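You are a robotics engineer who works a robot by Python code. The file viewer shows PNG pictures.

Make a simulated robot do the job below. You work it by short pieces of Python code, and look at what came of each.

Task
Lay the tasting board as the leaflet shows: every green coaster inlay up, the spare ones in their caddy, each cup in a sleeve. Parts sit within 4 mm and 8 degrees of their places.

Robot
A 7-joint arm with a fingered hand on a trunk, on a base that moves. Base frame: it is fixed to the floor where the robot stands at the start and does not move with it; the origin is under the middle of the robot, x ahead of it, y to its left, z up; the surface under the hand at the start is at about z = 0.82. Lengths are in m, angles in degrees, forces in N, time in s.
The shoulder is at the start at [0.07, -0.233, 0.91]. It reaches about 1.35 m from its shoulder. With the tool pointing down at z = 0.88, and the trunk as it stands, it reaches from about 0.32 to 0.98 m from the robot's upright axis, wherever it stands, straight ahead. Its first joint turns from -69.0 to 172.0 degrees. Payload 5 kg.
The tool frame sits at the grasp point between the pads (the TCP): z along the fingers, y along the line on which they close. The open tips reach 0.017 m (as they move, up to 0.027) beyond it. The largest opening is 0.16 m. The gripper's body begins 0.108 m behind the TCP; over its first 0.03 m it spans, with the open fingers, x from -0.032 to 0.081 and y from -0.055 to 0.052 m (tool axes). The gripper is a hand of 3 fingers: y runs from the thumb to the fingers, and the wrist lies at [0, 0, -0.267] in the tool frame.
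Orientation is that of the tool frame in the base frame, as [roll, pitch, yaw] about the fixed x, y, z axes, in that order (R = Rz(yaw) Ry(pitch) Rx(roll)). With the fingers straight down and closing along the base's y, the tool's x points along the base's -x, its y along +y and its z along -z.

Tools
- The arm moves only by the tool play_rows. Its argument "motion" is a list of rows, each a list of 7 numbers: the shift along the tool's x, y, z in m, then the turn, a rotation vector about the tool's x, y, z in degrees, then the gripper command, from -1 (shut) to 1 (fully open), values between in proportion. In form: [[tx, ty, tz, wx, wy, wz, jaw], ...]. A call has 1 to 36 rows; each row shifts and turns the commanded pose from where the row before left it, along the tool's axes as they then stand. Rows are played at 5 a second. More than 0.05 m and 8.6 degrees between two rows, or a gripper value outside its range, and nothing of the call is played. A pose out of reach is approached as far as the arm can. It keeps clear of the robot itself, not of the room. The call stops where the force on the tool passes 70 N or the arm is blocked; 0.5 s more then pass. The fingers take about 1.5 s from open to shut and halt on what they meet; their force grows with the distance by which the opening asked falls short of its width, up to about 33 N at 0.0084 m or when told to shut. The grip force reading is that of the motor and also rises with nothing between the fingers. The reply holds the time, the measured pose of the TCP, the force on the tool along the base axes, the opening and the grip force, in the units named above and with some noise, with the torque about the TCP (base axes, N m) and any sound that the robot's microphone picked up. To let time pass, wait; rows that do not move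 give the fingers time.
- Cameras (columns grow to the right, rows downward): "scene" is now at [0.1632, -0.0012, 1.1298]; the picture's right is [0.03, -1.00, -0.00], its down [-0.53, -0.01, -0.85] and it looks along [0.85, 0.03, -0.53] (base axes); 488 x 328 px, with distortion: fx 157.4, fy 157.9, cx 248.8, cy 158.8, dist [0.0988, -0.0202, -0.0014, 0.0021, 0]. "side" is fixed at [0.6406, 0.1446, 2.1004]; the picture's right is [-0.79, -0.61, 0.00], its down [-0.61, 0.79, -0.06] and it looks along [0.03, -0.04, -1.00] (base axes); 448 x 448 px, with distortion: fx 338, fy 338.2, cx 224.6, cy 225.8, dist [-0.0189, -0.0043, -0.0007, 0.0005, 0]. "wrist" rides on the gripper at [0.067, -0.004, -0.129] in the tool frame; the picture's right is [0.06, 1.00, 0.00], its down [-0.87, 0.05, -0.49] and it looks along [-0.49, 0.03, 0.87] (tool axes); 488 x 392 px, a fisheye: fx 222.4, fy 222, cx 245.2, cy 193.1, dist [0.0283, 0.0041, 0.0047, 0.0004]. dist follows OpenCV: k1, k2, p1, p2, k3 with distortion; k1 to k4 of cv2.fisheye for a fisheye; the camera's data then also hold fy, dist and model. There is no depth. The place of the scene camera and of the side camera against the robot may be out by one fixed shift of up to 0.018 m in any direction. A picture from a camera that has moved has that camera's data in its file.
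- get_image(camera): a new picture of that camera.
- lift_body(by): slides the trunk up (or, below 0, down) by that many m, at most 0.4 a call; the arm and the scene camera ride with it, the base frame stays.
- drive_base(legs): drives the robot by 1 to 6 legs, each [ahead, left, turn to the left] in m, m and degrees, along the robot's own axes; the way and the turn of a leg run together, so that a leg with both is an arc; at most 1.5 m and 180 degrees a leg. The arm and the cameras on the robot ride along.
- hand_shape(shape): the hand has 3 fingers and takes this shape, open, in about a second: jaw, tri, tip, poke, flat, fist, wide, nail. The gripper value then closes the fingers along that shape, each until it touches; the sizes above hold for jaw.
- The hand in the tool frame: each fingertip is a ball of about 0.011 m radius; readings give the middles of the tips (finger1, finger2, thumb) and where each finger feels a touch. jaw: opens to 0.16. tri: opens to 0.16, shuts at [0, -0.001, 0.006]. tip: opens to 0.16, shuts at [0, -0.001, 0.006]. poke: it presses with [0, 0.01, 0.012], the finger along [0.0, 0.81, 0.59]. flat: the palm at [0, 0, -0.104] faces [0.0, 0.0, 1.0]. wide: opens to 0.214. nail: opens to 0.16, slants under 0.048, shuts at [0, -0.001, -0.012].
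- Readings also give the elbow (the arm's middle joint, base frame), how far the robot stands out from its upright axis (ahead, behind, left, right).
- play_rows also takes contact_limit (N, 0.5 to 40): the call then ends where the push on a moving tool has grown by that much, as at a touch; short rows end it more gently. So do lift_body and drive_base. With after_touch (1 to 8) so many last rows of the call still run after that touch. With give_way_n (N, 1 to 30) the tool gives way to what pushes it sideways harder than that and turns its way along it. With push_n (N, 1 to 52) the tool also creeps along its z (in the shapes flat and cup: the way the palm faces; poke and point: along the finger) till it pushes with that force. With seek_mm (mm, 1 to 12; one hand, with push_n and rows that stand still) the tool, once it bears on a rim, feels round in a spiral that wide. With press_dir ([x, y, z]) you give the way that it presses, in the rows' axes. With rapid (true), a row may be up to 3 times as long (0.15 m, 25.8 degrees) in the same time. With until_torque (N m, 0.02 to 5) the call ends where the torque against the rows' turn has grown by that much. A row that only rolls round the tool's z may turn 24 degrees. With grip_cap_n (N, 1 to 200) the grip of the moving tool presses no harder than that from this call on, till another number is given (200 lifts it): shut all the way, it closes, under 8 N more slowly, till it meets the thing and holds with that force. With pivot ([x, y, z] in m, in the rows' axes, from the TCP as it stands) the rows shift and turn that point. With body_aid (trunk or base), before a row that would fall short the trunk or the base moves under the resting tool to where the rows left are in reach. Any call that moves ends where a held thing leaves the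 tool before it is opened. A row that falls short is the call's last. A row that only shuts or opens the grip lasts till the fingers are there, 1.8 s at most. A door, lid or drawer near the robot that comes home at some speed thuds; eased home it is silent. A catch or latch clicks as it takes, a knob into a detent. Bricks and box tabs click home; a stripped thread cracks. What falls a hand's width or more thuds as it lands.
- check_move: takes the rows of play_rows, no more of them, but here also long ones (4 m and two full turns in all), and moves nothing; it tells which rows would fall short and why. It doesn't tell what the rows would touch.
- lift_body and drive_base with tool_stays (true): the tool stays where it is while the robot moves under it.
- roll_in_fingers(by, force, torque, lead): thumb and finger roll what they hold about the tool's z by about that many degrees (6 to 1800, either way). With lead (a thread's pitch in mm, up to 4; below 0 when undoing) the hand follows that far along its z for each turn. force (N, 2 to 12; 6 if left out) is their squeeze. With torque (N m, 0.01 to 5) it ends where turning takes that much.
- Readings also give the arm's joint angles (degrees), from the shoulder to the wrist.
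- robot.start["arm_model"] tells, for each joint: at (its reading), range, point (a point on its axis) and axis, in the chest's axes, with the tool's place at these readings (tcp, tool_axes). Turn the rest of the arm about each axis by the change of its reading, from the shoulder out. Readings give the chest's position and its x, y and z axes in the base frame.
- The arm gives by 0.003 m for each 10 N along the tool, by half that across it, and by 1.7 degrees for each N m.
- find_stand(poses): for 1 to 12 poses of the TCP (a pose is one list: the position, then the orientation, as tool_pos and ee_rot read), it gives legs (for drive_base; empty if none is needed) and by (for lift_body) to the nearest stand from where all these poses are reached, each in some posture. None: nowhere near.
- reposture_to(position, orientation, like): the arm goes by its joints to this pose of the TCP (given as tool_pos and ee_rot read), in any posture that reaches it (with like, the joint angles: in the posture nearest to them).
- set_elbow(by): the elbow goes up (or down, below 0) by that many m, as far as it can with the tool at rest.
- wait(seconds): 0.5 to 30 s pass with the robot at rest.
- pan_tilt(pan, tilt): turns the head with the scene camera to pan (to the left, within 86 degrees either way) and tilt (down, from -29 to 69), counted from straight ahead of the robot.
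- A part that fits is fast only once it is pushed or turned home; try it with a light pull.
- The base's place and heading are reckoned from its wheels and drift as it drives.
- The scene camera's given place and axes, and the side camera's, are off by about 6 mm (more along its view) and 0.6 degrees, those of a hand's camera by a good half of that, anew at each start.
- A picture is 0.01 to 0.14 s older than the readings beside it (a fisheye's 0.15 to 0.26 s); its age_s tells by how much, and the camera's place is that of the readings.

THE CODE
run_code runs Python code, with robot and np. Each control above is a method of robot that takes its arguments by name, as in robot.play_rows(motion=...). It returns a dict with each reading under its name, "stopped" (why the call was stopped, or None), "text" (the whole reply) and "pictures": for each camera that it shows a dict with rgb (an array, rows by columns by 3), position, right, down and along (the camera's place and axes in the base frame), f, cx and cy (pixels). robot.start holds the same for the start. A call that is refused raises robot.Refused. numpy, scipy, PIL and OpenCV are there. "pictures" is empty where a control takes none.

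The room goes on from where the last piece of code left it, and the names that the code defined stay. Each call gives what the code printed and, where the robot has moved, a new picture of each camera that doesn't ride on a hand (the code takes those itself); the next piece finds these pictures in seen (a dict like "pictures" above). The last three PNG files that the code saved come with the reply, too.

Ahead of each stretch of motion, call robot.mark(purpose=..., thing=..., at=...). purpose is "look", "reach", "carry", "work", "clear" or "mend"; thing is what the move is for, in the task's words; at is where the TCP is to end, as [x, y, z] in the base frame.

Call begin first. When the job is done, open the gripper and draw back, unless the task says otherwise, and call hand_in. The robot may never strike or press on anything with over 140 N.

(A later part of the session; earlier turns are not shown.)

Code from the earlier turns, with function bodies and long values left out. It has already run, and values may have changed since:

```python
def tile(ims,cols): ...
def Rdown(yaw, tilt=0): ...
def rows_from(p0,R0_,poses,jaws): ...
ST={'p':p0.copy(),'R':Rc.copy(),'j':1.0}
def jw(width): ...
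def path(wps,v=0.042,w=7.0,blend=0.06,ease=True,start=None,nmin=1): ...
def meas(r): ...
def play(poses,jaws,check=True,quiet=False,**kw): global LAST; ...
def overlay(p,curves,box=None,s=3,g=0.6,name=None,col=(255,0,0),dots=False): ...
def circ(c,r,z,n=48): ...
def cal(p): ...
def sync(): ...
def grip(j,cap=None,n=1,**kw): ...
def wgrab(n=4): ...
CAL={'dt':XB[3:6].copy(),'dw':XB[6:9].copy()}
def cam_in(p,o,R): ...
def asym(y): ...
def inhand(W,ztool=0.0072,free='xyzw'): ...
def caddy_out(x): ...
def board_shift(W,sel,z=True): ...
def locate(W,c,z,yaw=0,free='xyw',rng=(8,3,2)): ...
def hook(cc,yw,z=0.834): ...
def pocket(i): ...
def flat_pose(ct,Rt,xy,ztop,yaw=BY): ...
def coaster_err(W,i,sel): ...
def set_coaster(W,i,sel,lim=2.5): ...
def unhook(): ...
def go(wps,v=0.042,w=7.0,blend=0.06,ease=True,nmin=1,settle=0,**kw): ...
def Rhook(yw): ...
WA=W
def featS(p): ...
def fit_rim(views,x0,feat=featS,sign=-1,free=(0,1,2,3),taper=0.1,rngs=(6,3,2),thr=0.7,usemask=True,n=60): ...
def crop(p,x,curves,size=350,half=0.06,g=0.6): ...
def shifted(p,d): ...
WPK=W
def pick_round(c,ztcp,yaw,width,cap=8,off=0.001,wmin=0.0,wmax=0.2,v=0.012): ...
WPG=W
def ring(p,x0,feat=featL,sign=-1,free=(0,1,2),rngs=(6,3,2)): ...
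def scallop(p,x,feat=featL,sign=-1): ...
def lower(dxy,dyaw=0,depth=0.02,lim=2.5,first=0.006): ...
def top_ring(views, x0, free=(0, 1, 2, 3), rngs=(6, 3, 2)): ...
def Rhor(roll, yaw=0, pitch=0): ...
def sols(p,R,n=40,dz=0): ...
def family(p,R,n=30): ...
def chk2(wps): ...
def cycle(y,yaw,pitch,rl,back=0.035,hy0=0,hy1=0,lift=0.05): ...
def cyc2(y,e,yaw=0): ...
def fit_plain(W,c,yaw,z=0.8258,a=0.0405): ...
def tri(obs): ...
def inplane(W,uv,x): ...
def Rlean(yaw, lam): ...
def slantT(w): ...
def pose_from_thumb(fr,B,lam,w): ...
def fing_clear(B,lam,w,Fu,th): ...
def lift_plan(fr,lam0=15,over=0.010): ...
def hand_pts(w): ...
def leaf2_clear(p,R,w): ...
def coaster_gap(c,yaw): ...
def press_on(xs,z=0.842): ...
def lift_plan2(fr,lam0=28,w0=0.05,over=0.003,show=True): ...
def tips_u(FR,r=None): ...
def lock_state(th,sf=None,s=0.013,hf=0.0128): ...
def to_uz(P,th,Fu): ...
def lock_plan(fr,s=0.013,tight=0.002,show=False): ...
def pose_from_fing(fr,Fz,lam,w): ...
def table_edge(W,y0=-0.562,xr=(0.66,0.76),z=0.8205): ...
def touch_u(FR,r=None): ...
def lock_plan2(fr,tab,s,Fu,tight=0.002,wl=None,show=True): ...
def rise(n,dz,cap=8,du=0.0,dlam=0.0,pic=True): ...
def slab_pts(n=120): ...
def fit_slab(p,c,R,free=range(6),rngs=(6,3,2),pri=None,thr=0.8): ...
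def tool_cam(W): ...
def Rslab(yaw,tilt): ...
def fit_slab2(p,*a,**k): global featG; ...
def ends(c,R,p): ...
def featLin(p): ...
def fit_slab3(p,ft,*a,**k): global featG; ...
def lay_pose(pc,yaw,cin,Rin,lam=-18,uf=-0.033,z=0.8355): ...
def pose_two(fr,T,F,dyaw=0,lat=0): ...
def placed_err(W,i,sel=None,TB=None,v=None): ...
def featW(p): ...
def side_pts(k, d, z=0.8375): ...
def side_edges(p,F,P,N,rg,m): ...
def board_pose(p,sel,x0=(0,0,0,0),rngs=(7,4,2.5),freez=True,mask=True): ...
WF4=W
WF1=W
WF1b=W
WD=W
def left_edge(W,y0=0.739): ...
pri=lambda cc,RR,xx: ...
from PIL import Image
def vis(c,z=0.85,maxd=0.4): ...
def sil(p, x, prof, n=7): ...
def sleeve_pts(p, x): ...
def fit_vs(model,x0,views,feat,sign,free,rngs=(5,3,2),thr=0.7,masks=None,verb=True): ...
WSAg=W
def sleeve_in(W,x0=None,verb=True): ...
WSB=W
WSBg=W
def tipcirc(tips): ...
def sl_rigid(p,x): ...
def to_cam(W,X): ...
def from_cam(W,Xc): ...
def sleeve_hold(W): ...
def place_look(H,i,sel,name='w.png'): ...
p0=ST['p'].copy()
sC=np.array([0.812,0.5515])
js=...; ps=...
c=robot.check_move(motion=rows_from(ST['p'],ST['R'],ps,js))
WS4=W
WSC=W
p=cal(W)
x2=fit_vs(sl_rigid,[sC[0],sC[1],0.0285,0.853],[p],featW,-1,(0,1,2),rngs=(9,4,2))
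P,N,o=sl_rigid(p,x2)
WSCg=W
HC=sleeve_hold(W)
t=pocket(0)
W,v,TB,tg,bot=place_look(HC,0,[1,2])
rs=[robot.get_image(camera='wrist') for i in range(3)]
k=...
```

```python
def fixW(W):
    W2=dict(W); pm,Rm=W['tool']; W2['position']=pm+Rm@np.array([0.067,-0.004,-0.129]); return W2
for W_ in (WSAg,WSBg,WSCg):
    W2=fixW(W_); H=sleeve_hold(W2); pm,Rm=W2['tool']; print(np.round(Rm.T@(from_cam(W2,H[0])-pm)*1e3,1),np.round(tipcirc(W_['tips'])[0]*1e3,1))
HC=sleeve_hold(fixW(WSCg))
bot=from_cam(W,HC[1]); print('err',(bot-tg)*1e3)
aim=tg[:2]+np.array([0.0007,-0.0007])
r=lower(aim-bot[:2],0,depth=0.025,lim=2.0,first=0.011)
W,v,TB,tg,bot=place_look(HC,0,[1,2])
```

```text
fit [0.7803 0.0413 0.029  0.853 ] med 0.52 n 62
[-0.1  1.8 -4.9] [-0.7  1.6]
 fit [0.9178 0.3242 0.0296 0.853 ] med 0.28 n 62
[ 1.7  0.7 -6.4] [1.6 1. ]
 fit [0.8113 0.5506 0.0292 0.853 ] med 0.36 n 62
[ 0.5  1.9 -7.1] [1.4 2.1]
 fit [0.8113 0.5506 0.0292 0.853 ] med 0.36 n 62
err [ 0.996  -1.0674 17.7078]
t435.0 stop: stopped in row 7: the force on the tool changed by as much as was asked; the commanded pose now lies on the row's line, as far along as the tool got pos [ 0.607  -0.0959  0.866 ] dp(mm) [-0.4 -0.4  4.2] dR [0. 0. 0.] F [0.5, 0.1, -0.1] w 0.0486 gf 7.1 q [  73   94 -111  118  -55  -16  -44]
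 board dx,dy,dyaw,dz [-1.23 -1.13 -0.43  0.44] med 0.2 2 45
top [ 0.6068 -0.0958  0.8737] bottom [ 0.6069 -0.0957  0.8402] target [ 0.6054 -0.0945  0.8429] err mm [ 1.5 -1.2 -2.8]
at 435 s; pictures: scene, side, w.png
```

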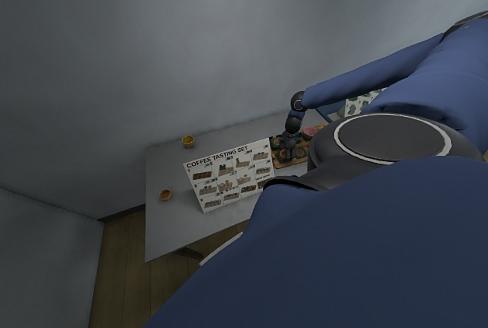

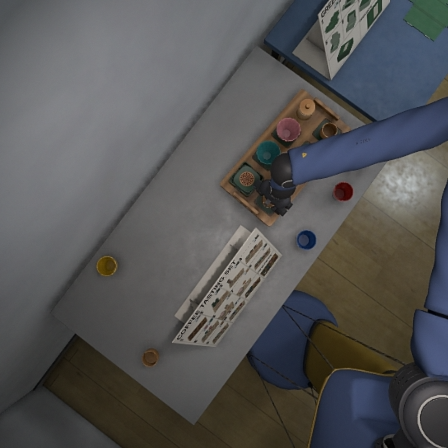

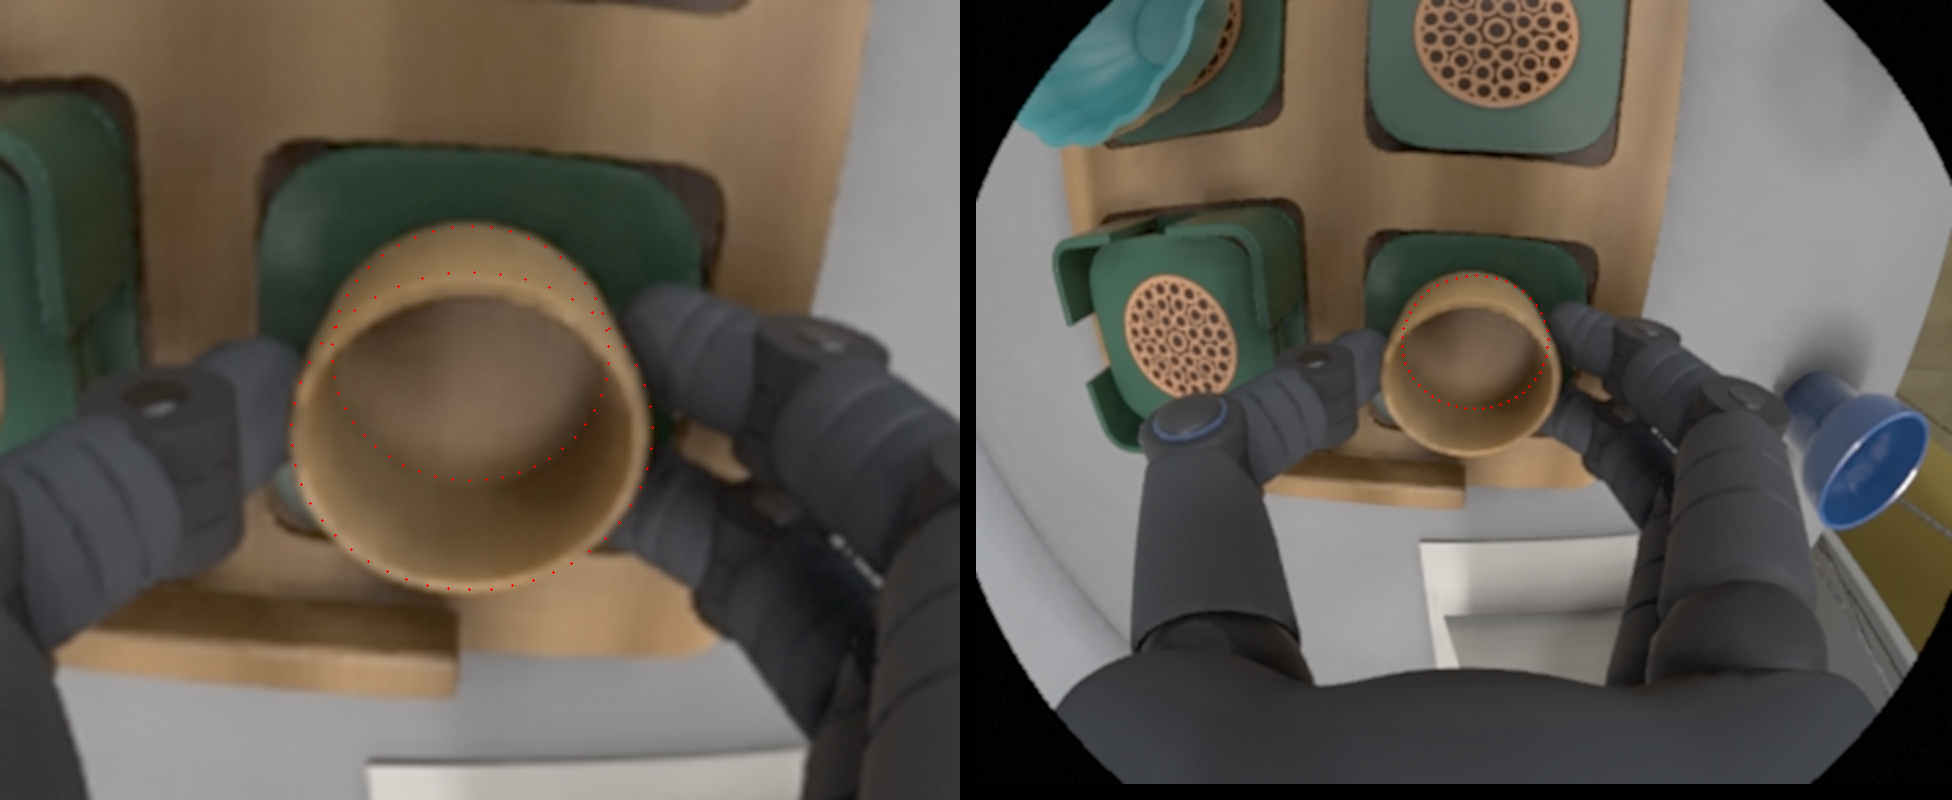

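```python
robot.mark(purpose="clear",thing="sleeve",at=[0.607,-0.096,0.93])
sync(); r=grip(jw(0.068))
p0=ST['p'].copy()
sD=np.array([0.6005,0.630])
ps,js=path([([p0[0],p0[1],0.94],Rdown(87),jw(0.074)),([0.795,0.03,0.955],Rdown(70),jw(0.078)),([0.78,0.58,0.95],Rdown(25)),([sD[0]+0.03,sD[1],0.935],Rdown(0)),([sD[0],sD[1],0.89],)],v=0.045,blend=0.04)
print(len(ps),[np.round(p_[0],3).tolist() for p_ in ps])
c=robot.check_move(motion=rows_from(ST['p'],ST['R'],ps,js)); print(c['text'][:200])
k=3
r=play(ps[:k],js[:k]); W=wgrab(2); WS1=W
robot.mark(purpose="reach",thing="sleeve",at=[float(sD[0]),float(sD[1]),0.846])
r=play(ps[k:]+[ps[-1]]*2,js[k:]+[js[-1]]*2)
W=wgrab(4); WSD=W; p=cal(fixW(W))
x2=fit_vs(sl_rigid,[sD[0],sD[1],0.0285,0.853],[p],featW,-1,(0,1,2),rngs=(9,4,2))
P,N,o=sl_rigid(p,x2)
Image.fromarray(overlay(p,[P[o]],None,2,0.7,dots=True)).save('w.png')
Image.fromarray(overlay(cal(WS1),[],None,2,0.7,dots=True)).save('a.png')
```

```text
t436.2 stop: None pos [ 0.6073 -0.0955  0.8669] dp(mm) [0.3 0.4 0.9] dR [0. 0. 0.] F [1.5, -0.5, 0.5] w 0.0675 gf 0.0 q [  73   94 -111  118  -55  -16  -44]
26 [[0.607, -0.096, 0.877], [0.607, -0.096, 0.909], [0.629, -0.081, 0.94], [0.665, -0.057, 0.945], [0.701, -0.033, 0.947], [0.737, -0.009, 0.95], [0.772, 0.016, 0.953], [0.793, 0.053, 0.955], [0.793, 0.096, 0.954], [0.792, 0.14, 0.954], [0.791, 0.183, 0.954], [0.79, 0.227, 0.953], [0.788, 0.27, 0.953], [0.787, 0.313, 0.952], [0.786, 0.357, 0.952], [0.785, 0.4, 0.952], [0.784, 0.444, 0.951], [0.783, 0.487, 0.951], [0.781, 0.53, 0.95], [0.772, 0.572, 0.949], [0.741, 0.593, 0.946], [0.701, 0.607, 0.942], [0.66, 0.62, 0.938], [0.627, 0.629, 0.924], [0.607, 0.63, 0.899], [0.6, 0.63, 0.89]]
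every row is in reach
fingertips at the last pose, as now bent (base frame): [[0.584, 0.675, 0.883], [0.614, 0.675, 0.884], [0.599, 0.585, 0.885]]
t437.3 stop: None pos [ 0.6308 -0.0798  0.9407] dp(mm) [1.9 1.4 0.3] dR [0.1 0.2 0.3] F [-0.2, 0.1, -0.2] w 0.0732 gf 0.2 q [  76   95 -103  120  -66  -12  -38]
t442.4 stop: None pos [0.5994 0.631  0.8896] dp(mm) [-1.1  1.  -0.4] dR [-0.1 -0.1  0.2] F [0.3, 0.2, -0.2] w 0.0769 gf 0.1 q [  82   17 -109   99  -70  -11  105]
 fit [0.5987 0.6273 0.0281 0.853 ] med 0.45 n 38
at 442 s; pictures: scene, side, w.png, a.png
```

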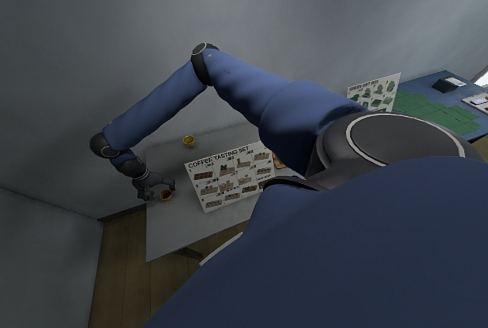

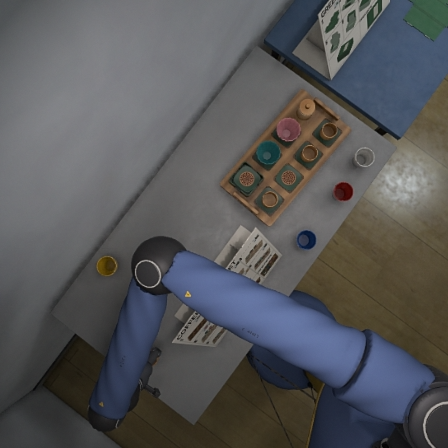

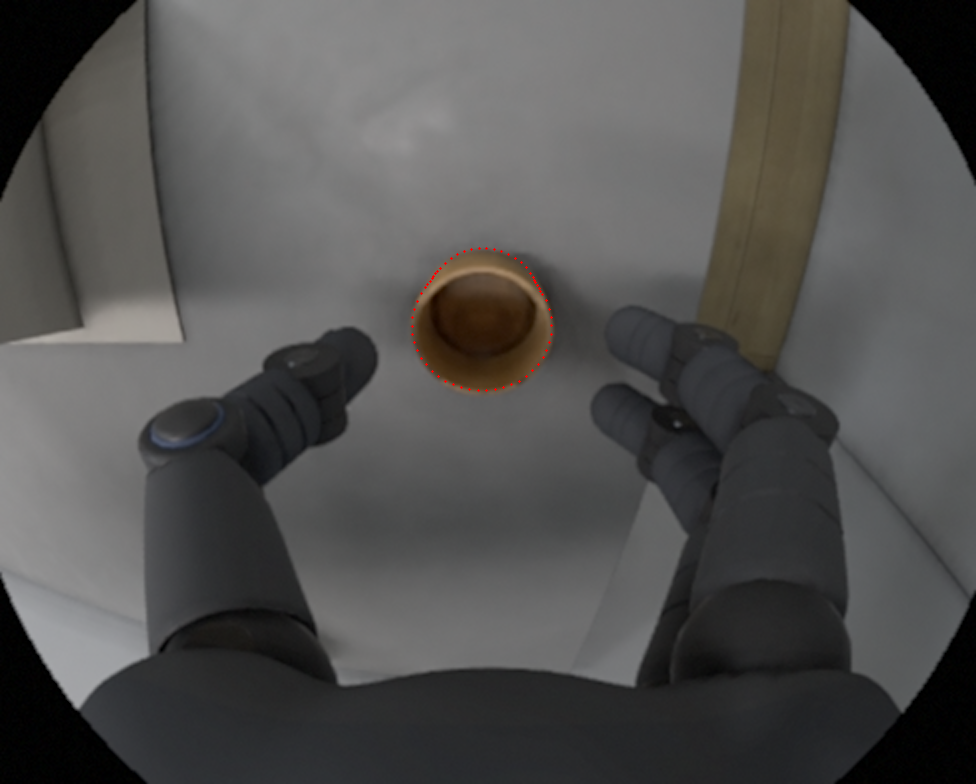

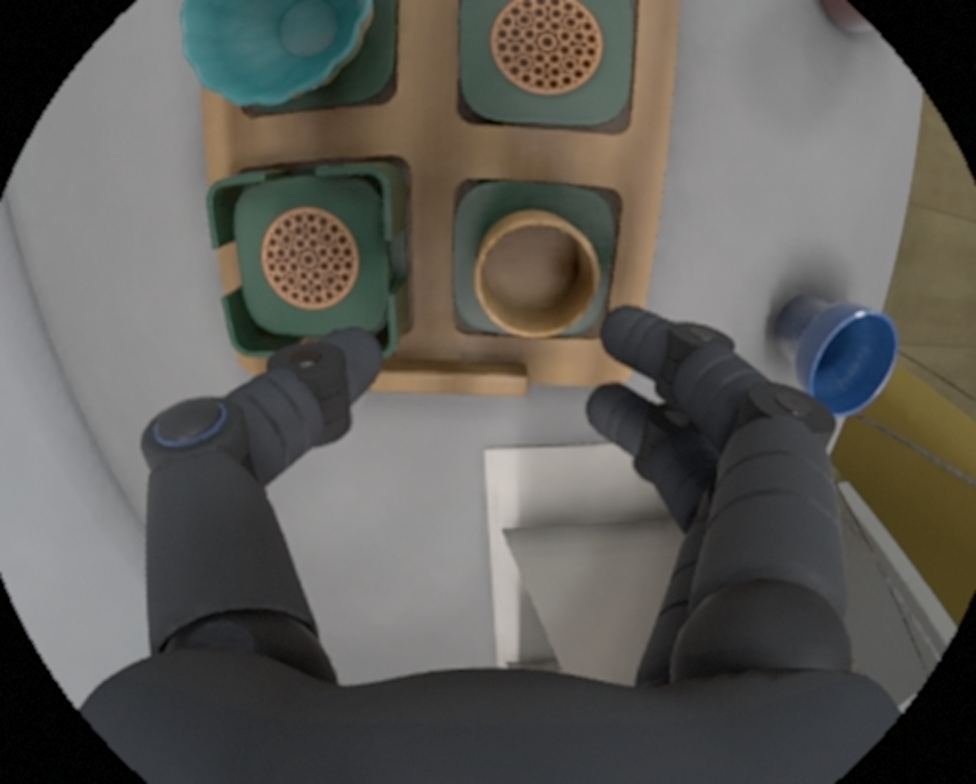

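```python
r=pick_round([0.599,0.6278],0.8455,0,0.074,cap=8,wmin=0.045,wmax=0.06)
W=wgrab(3); WSDg=W
W2=fixW(W); HD=sleeve_hold(W2); pm,Rm=W2['tool']; print(np.round(Rm.T@(from_cam(W2,HD[0])-pm)*1e3,1),np.round(tipcirc(W['tips'])[0]*1e3,1))
t=pocket(1)
robot.mark(purpose="carry",thing="sleeve",at=[float(t[0]),float(t[1]),0.867])
sync()
r=go([([0.603,0.626,0.915],Rdown(0)),([0.785,0.585,0.945],),([0.785,0.03,0.95],Rdown(-1)),([t[0]+0.015,t[1]+0.02,0.94],Rdown(-3)),([t[0],t[1]-0.002,0.885],)],v=0.045,blend=0.04,settle=2)
W,v,TB,tg,bot=place_look(HD,1,[0,2])
```

```text
t444.0 stop: None pos [0.5996 0.6269 0.8456] dp(mm) [0.6 0.1 0.1] dR [-0.1 -0.1  0.2] F [-0.4, -0.6, 0.4] w 0.0729 gf 0.1 q [  80   17 -111   96  -67  -13  103]
t445.6 stop: None pos [0.5996 0.6268 0.8456] dp(mm) [0.6 0.  0.1] dR [-0.1 -0.1  0.2] F [0.2, -0.4, 0.8] w 0.0498 gf 8.1 q [  80   17 -111   96  -67  -13  103]
  [[0.0151, 0.0357, 0.0064], [-0.0147, 0.0373, 0.0062], [-0.0008, -0.0355, 0.0054]] [[0.0139, 0.0271, 0.0067], [-0.0118, 0.0297, 0.0057], [-0.0018, -0.0268, 0.0046]] [-0.11, -0.01, 0.18]
 fit [0.5987 0.6286 0.0288 0.853 ] med 0.70 n 62
[ 0.9  1.8 -7.4] [-1.6  2.1]
t452.1 stop: None pos [ 0.5947 -0.2111  0.8831] dp(mm) [-4.5 -2.1 -1.9] dR [ 0.1  0.2 -0.3] F [0.2, 0.4, 0.0] w 0.0497 gf 8.1 q [  91  105 -123  112  -60  -12   32]
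 board dx,dy,dyaw,dz [ 1.54  0.33  0.11 -0.52] med 0.15 4 33
top [ 0.5953 -0.2076  0.8912] bottom [ 0.5951 -0.2075  0.8577] target [ 0.6007 -0.2068  0.842 ] err mm [-5.5 -0.7 15.7]
at 452 s; pictures: scene, side, w.png
```

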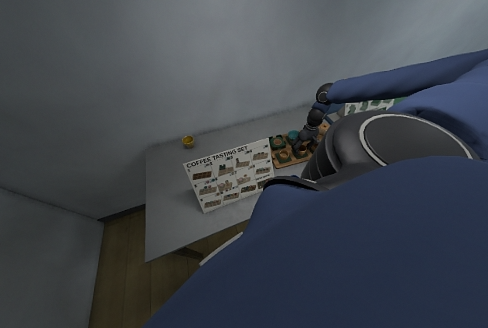

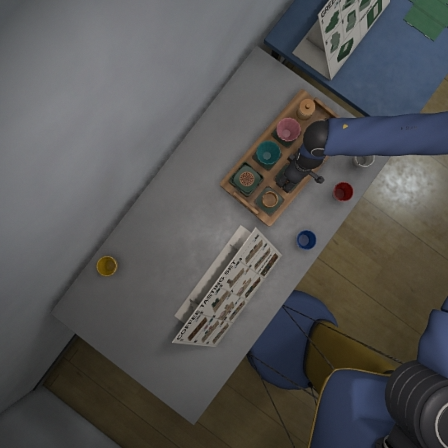

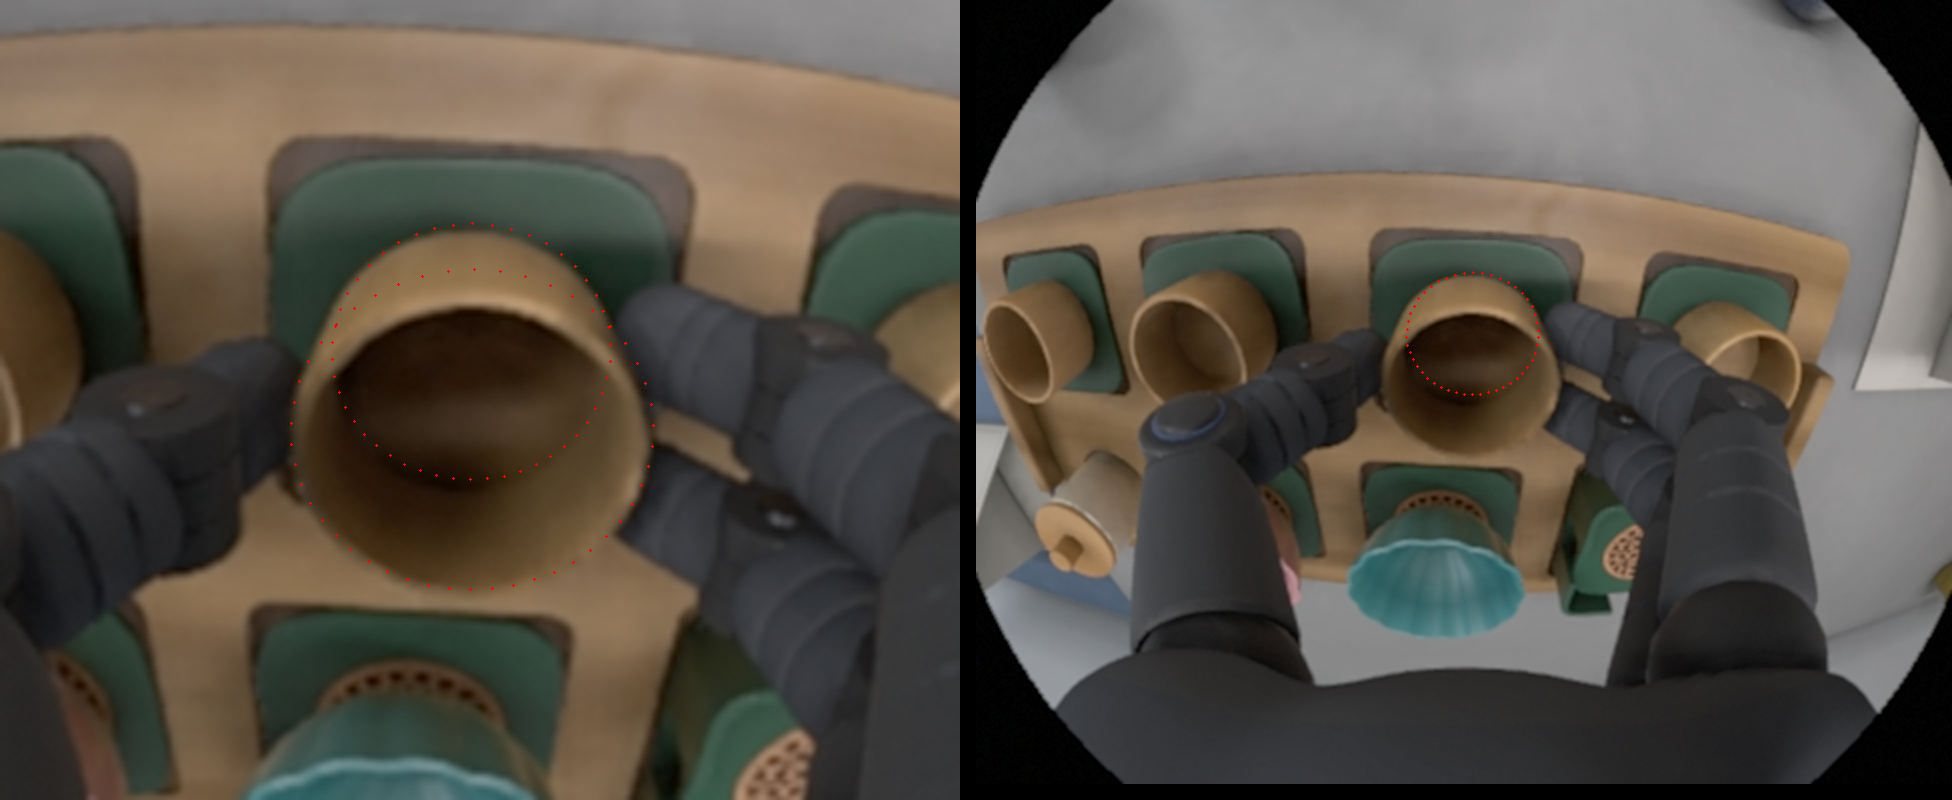

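```python
r=lower([0.0041,0.0],0,depth=0.023,lim=2.0,first=0.009)
W,v,TB,tg,bot=place_look(HD,1,[0,2])
```

```text
t453.9 stop: stopped in row 6: the force on the tool changed by as much as was asked; the commanded pose now lies on the row's line, as far along as the tool got pos [ 0.6005 -0.2087  0.8667] dp(mm) [1.7 2.4 6.6] dR [0.  0.2 0.1] F [0.8, 0.8, -0.2] w 0.0492 gf 7.9 q [  90  103 -125  110  -57  -12   32]
 board dx,dy,dyaw,dz [-0.33  0.46  0.11 -0.41] med 0.09 7 92
top [ 0.6003 -0.2057  0.8735] bottom [ 0.6001 -0.2056  0.84  ] target [ 0.5988 -0.2067  0.8421] err mm [ 1.3  1.1 -2.1]
at 454 s; pictures: scene, side, w.png
```

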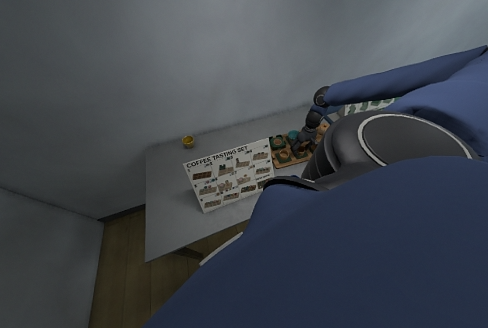

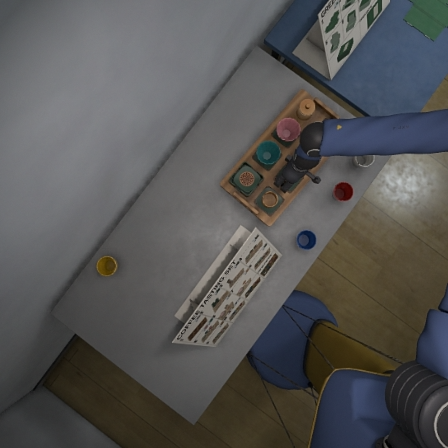

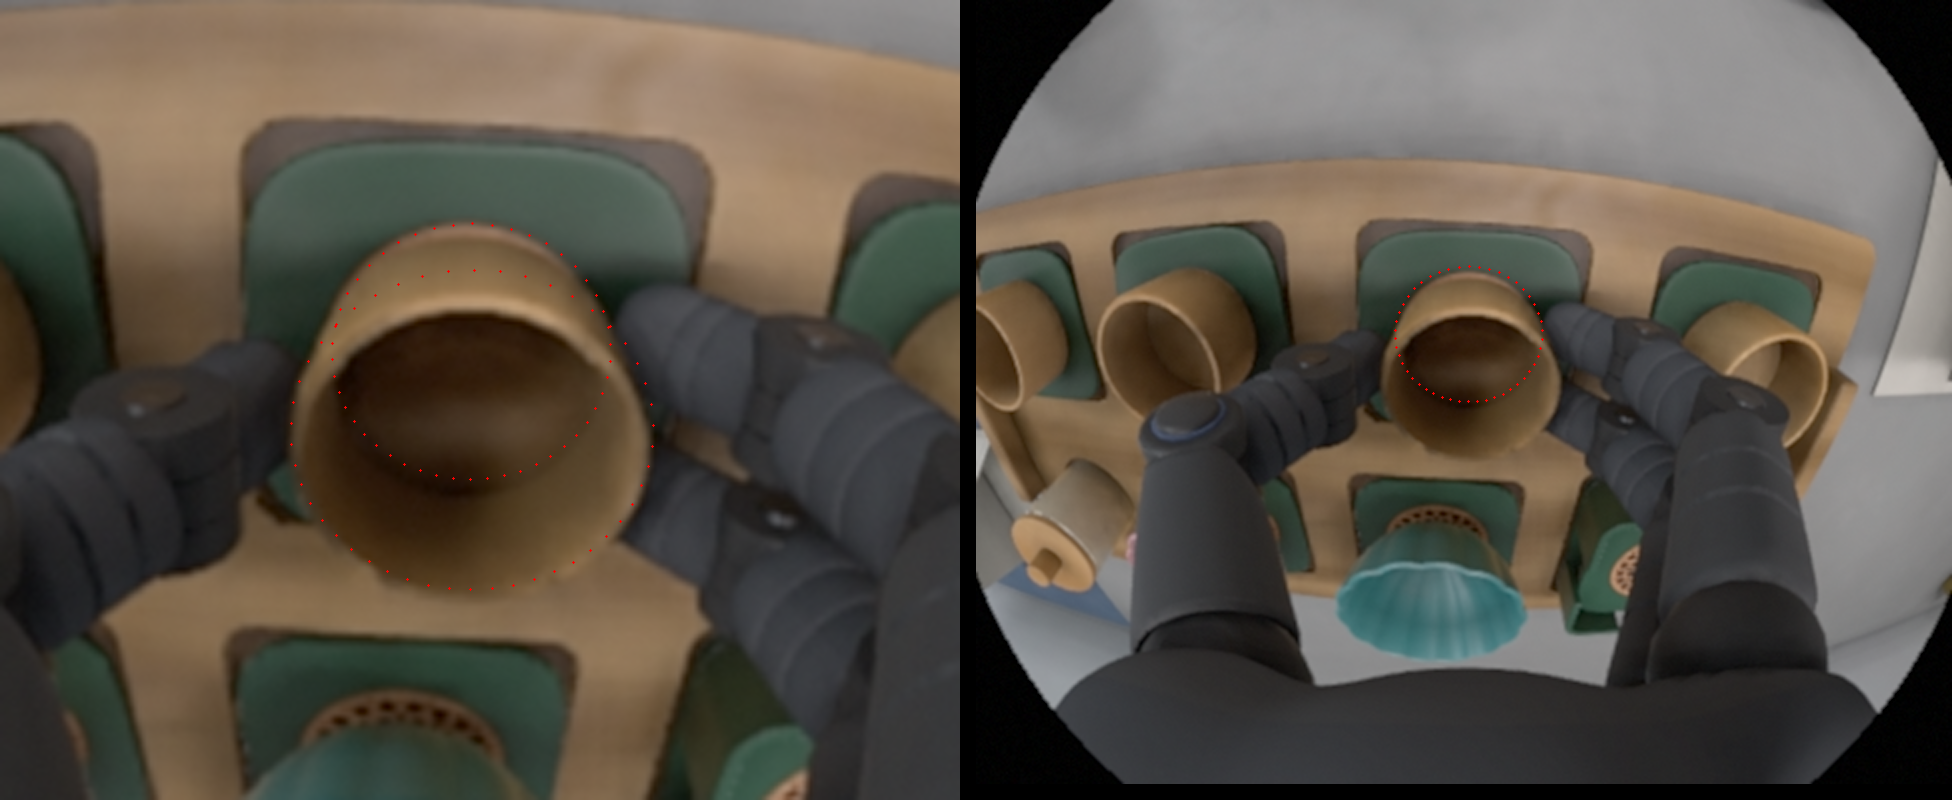

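```python
sync(); p0=ST['p'].copy()
r=go([(p0+[-0.0012,-0.0002,0.002],),(p0+[-0.0023,-0.0004,0.002],),(p0+[-0.0023,-0.0004,-0.003],)],v=0.002,blend=0.0005,ease=False,contact_limit=2.0)
W,v,TB,tg,bot=place_look(HD,1,[0,2])
```

```text
t455.6 stop: stopped in row 5: the force on the tool changed by as much as was asked; the commanded pose now lies on the row's line, as far along as the tool got pos [ 0.5975 -0.2096  0.865 ] dp(mm) [-0.7 -0.5  1.3] dR [ 0.  0. -0.] F [-0.9, -0.6, 1.1] w 0.0492 gf 7.9 q [  90  103 -125  111  -57  -12   32]
 board dx,dy,dyaw,dz [-0.33  0.32 -0.2  -0.82] med 0.24 2 30
top [ 0.5976 -0.2062  0.8728] bottom [ 0.5973 -0.206   0.8393] target [ 0.5991 -0.2065  0.8417] err mm [-1.8  0.4 -2.4]
at 456 s; pictures: scene, side, w.png
```

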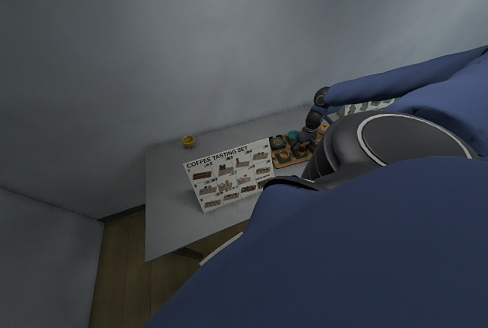

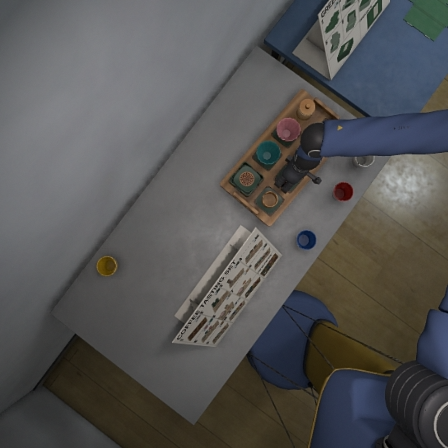

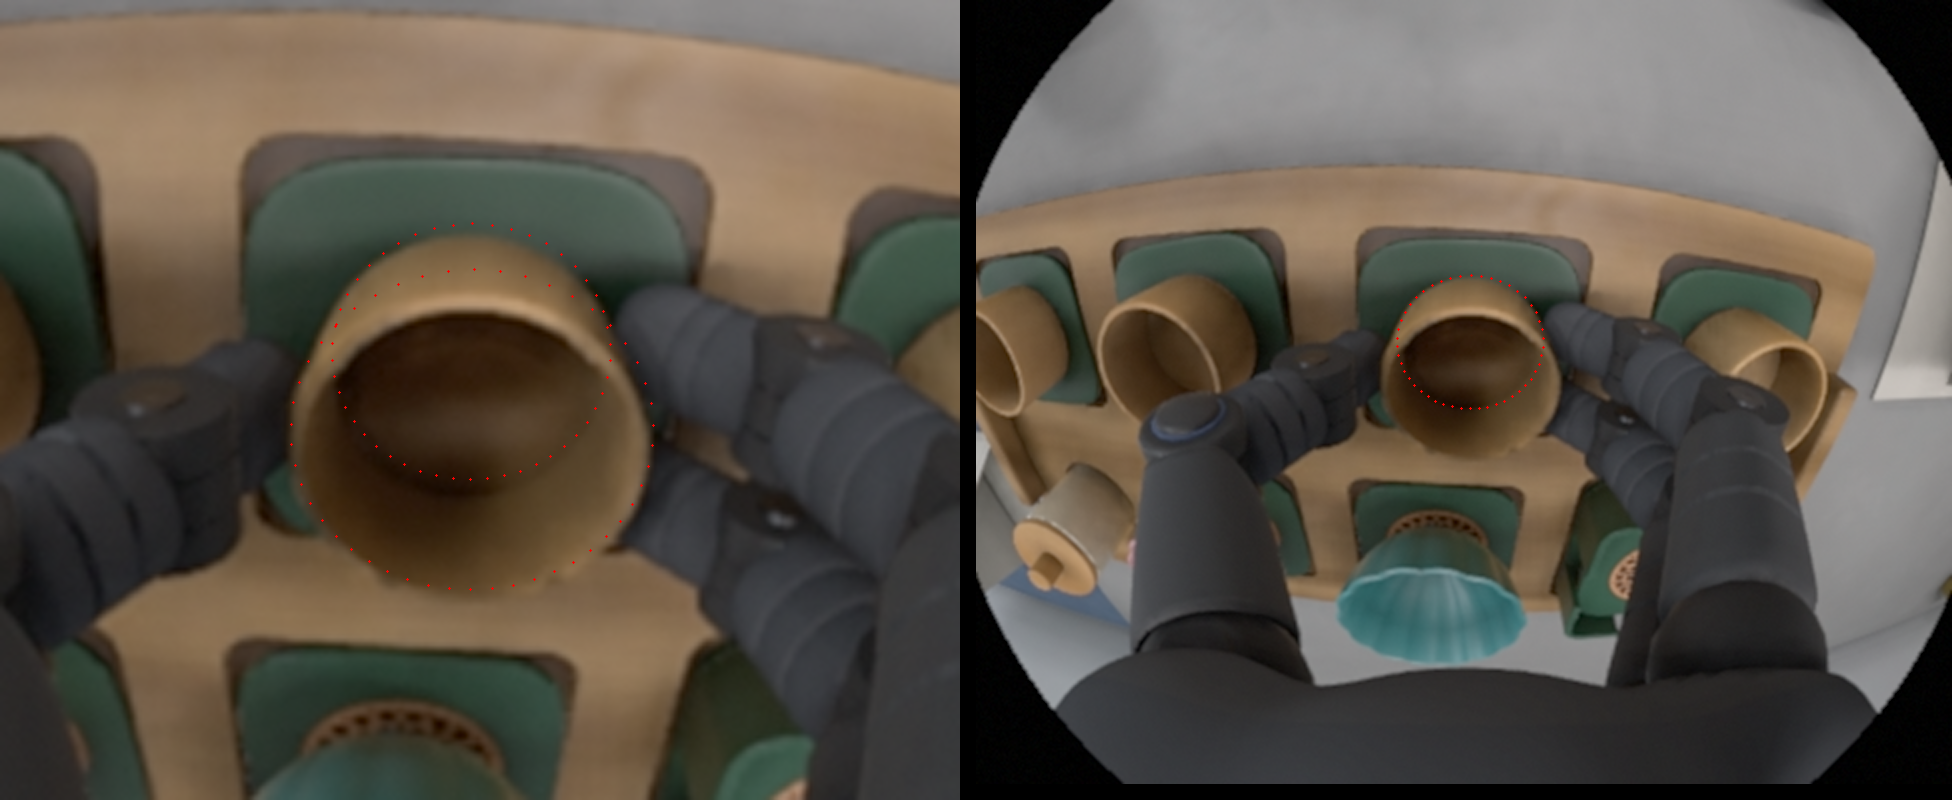

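```python
WF2s=W
Vy=[cal(fixW(w_)) for w_ in (WSC,WD,WA,WSB)]
y1=fit_rim(Vy[:3],[0.93,0.455,0.036,0.885],featS,-1,(0,1,2,3),taper=0.3,rngs=(10,5,3,2))
y2=top_ring(Vy,[y1[0],y1[1],0.034,0.885],rngs=(5,3,2))
Vb=[cal(fixW(w_)) for w_ in (WPG,WPK,WF1,WF1b,WS1)]
b1=fit_rim(Vb,[0.417,-0.06,0.036,0.885],featS,-1,(0,1,2,3),taper=0.3,rngs=(10,5,3,2))
b2=top_ring(Vb,[b1[0],b1[1],0.034,0.885],rngs=(5,3,2))
Vw=[cal(fixW(w_)) for w_ in (WF4,WS4)]
w2=top_ring(Vw,[0.428,-0.435,0.034,0.885],rngs=(9,4,2))
ims=[]
for VV,x in ((Vy,y1),(Vb[:3],b1),(Vw,w2)):
    for p in VV:
        ims.append(crop(p,[x[0],x[1],0,0.875],[circ(x,x[2],x[3])[0],circ(x,0.022,0.8195)[0]],size=400,half=0.06))
Image.fromarray(tile(ims,3)).save('a.png')
```

```text
rim [0.9245 0.4567 0.0337 0.8792] med 0.54 n 66
 top ring [0.9241 0.4568 0.0342 0.8808] med 0.49 n 78
 rim [ 0.4161 -0.0562  0.0338  0.8823] med 0.63 n 165
 top ring [ 0.4151 -0.0534  0.035   0.8829] med 0.52 n 173
 top ring [ 0.4333 -0.4283  0.0326  0.8888] med 0.27 n 80
at 456 s; pictures: a.png
```

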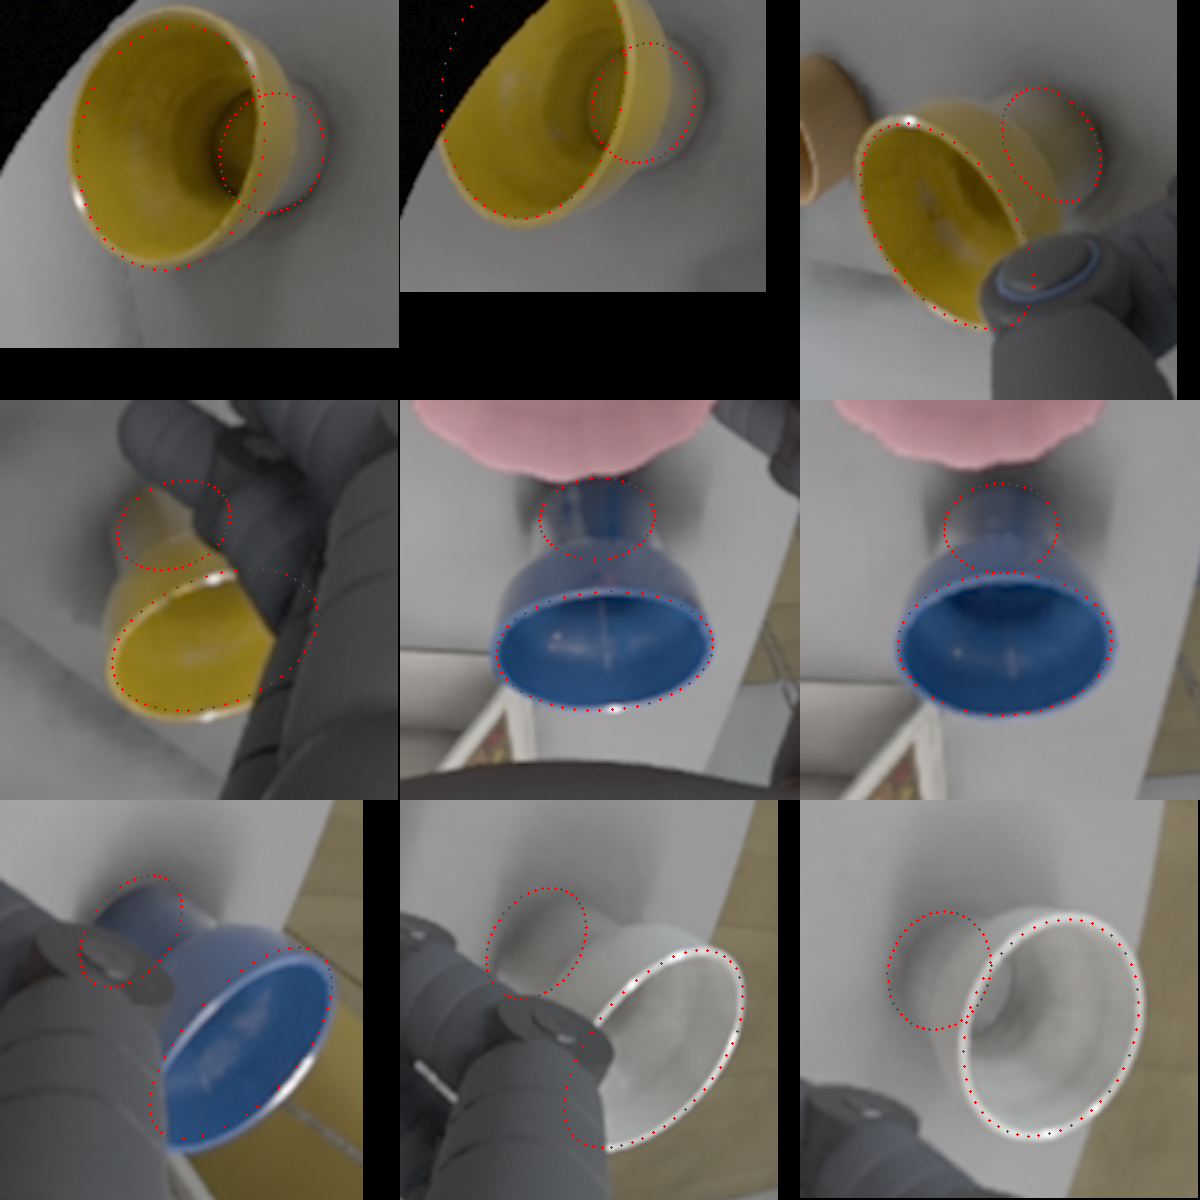

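```python
robot.mark(purpose="clear",thing="sleeve",at=[0.598,-0.21,0.93])
sync(); r=grip(jw(0.070))
p0=ST['p'].copy()
cb=np.array([0.416,-0.056])
ps,js=path([([p0[0],p0[1],0.935],Rdown(0),jw(0.074)),([cb[0]+0.03,cb[1]-0.03,0.95],Rdown(40),jw(0.094)),([cb[0],cb[1],0.922],Rdown(45))],v=0.04,blend=0.03)
print(len(ps),[np.round(p_[0],3).tolist() for p_ in ps])
c=robot.check_move(motion=rows_from(ST['p'],ST['R'],ps,js)); print(c['text'][:200])
k=3
r=play(ps[:k],js[:k]); W=wgrab(2); WS2=W
robot.mark(purpose="reach",thing="blue cup",at=[float(cb[0]),float(cb[1]),0.879])
r=play(ps[k:]+[ps[-1]]*2,js[k:]+[js[-1]]*2)
W=wgrab(4); WCB=W; p=cal(fixW(W))
xb=top_ring([p],[cb[0],cb[1],0.034,0.883],free=(0,1,2),rngs=(8,4,2))
xb2=top_ring([p]+Vb[:2],xb,rngs=(4,2))
Image.fromarray(overlay(p,[circ(xb,xb[2],xb[3])[0],circ(xb,0.0225,0.8195)[0]],None,2,0.7,dots=True)).save('w.png')
Image.fromarray(overlay(cal(WS2),[],None,2,0.7,dots=True)).save('a.png')
```

```text
t457.6 stop: None pos [ 0.5964 -0.2103  0.8653] dp(mm) [-1.1 -0.7  0.3] dR [0. 0. 0.] F [-0.4, 0.5, 0.0] w 0.0687 gf 0.0 q [  90  104 -125  111  -57  -12   31]
11 [[0.598, -0.21, 0.875], [0.598, -0.21, 0.903], [0.587, -0.201, 0.933], [0.564, -0.183, 0.938], [0.539, -0.162, 0.941], [0.514, -0.141, 0.943], [0.488, -0.121, 0.946], [0.463, -0.1, 0.948], [0.439, -0.079, 0.942], [0.422, -0.062, 0.927], [0.416, -0.056, 0.922]]
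every row is in reach
fingertips at the last pose, as now bent (base frame): [[0.373, -0.035, 0.915], [0.394, -0.013, 0.914], [0.448, -0.088, 0.916]]
t458.8 stop: None pos [ 0.5884 -0.2012  0.9318] dp(mm) [ 1.2 -0.  -0.9] dR [ 0.  -0.2 -0.2] F [0.4, 0.8, -0.3] w 0.0748 gf 0.1 q [  91  108 -117  116  -66  -12   29]
t461.8 stop: None pos [ 0.4134 -0.056   0.9237] dp(mm) [-2.6  0.   1.7] dR [ 0.2 -0.4 -0.2] F [0.0, 0.8, 0.5] w 0.0935 gf 0.1 q [  89  108 -131  140  -60  -30    3]
 top ring [ 0.4144 -0.0546  0.0365  0.883 ] med 0.23 n 36
 top ring [ 0.4157 -0.0535  0.0359  0.882 ] med 0.73 n 128
at 462 s; pictures: scene, side, w.png, a.png
```

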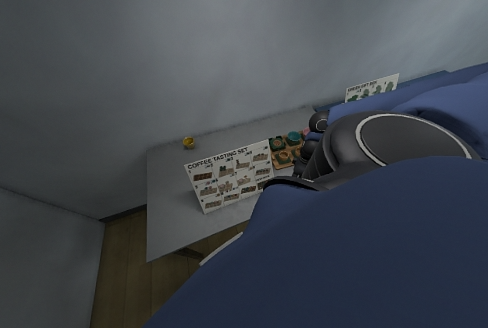

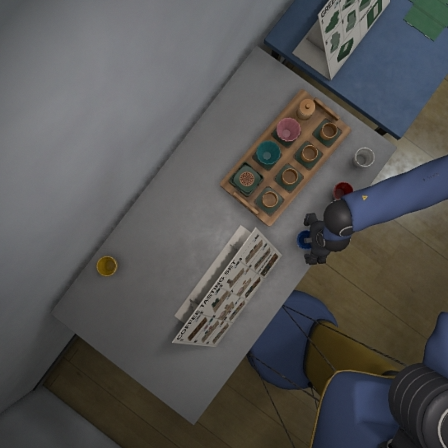

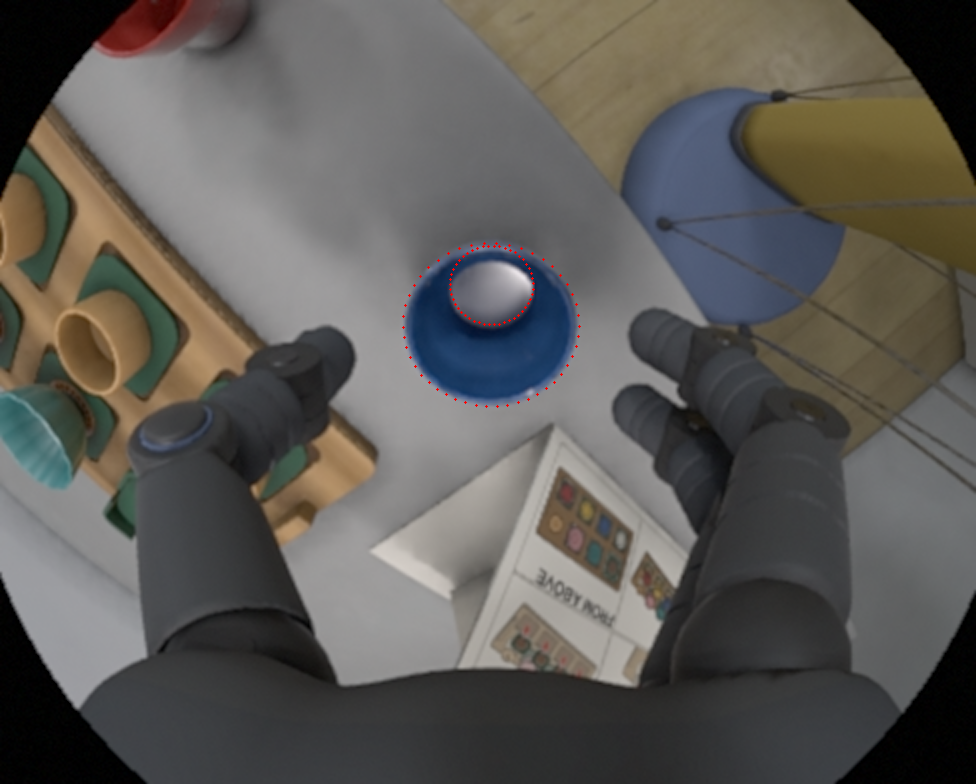

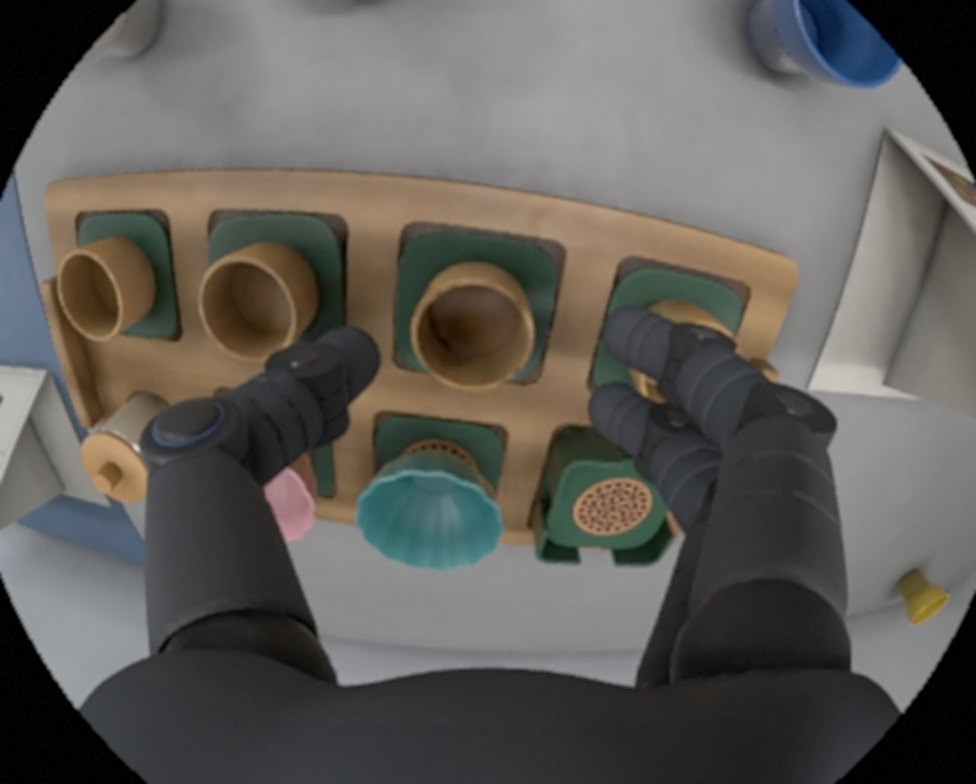

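```python
r=pick_round([0.4146,-0.0544],0.878,45,0.090,cap=10,wmin=0.055,wmax=0.075)
W=wgrab(4); WCBg=W; W2=fixW(W); p=cal(W2); pm,Rm=W['tool']
tc,tr=tipcirc(W['tips']); print('tips',tc*1e3,tr)
c=pm+Rm@np.r_[tc,-0.005]
xb=fit_rim([p],[c[0],c[1],0.0355,0.883],featS,-1,(0,1,2),taper=0.5,rngs=(5,3,2),usemask=False)
print(np.round(Rm.T@(np.r_[xb[:2],xb[3]]-pm)*1e3,1))
Image.fromarray(overlay(p,[circ(xb,xb[2],xb[3])[0],circ(xb,0.0225,0.8195)[0]],(130,80,370,280),4,0.7,dots=True)).save('w.png')
```

```text
t463.5 stop: None pos [ 0.4166 -0.0544  0.8759] dp(mm) [ 1.3  0.7 -2.1] dR [-0.2  0.2  0.1] F [0.5, 0.7, 0.0] w 0.0901 gf 0.1 q [  76  100 -128  135  -47  -32    1]
t465.4 stop: None pos [ 0.4165 -0.0543  0.8758] dp(mm) [ 1.2  0.8 -2.2] dR [-0.1  0.3  0.1] F [0.8, -0.2, -1.0] w 0.0603 gf 9.9 q [  76  100 -128  135  -47  -32    1]
  [[0.0145, 0.0411, 0.0072], [-0.0151, 0.0409, 0.0064], [-0.0002, -0.0418, 0.0049]] [[0.0122, 0.0336, 0.0069], [-0.0118, 0.0344, 0.0053], [-0.0011, -0.0327, 0.0044]] [0.1, -0.11, 0.04]
tips [-0.0292  0.923 ] 0.04272337373124753
 rim [ 0.4157 -0.053   0.0333  0.883 ] med 0.52 n 60
[-0.3  1.5 -7.2]
at 465 s; pictures: scene, side, w.png
```

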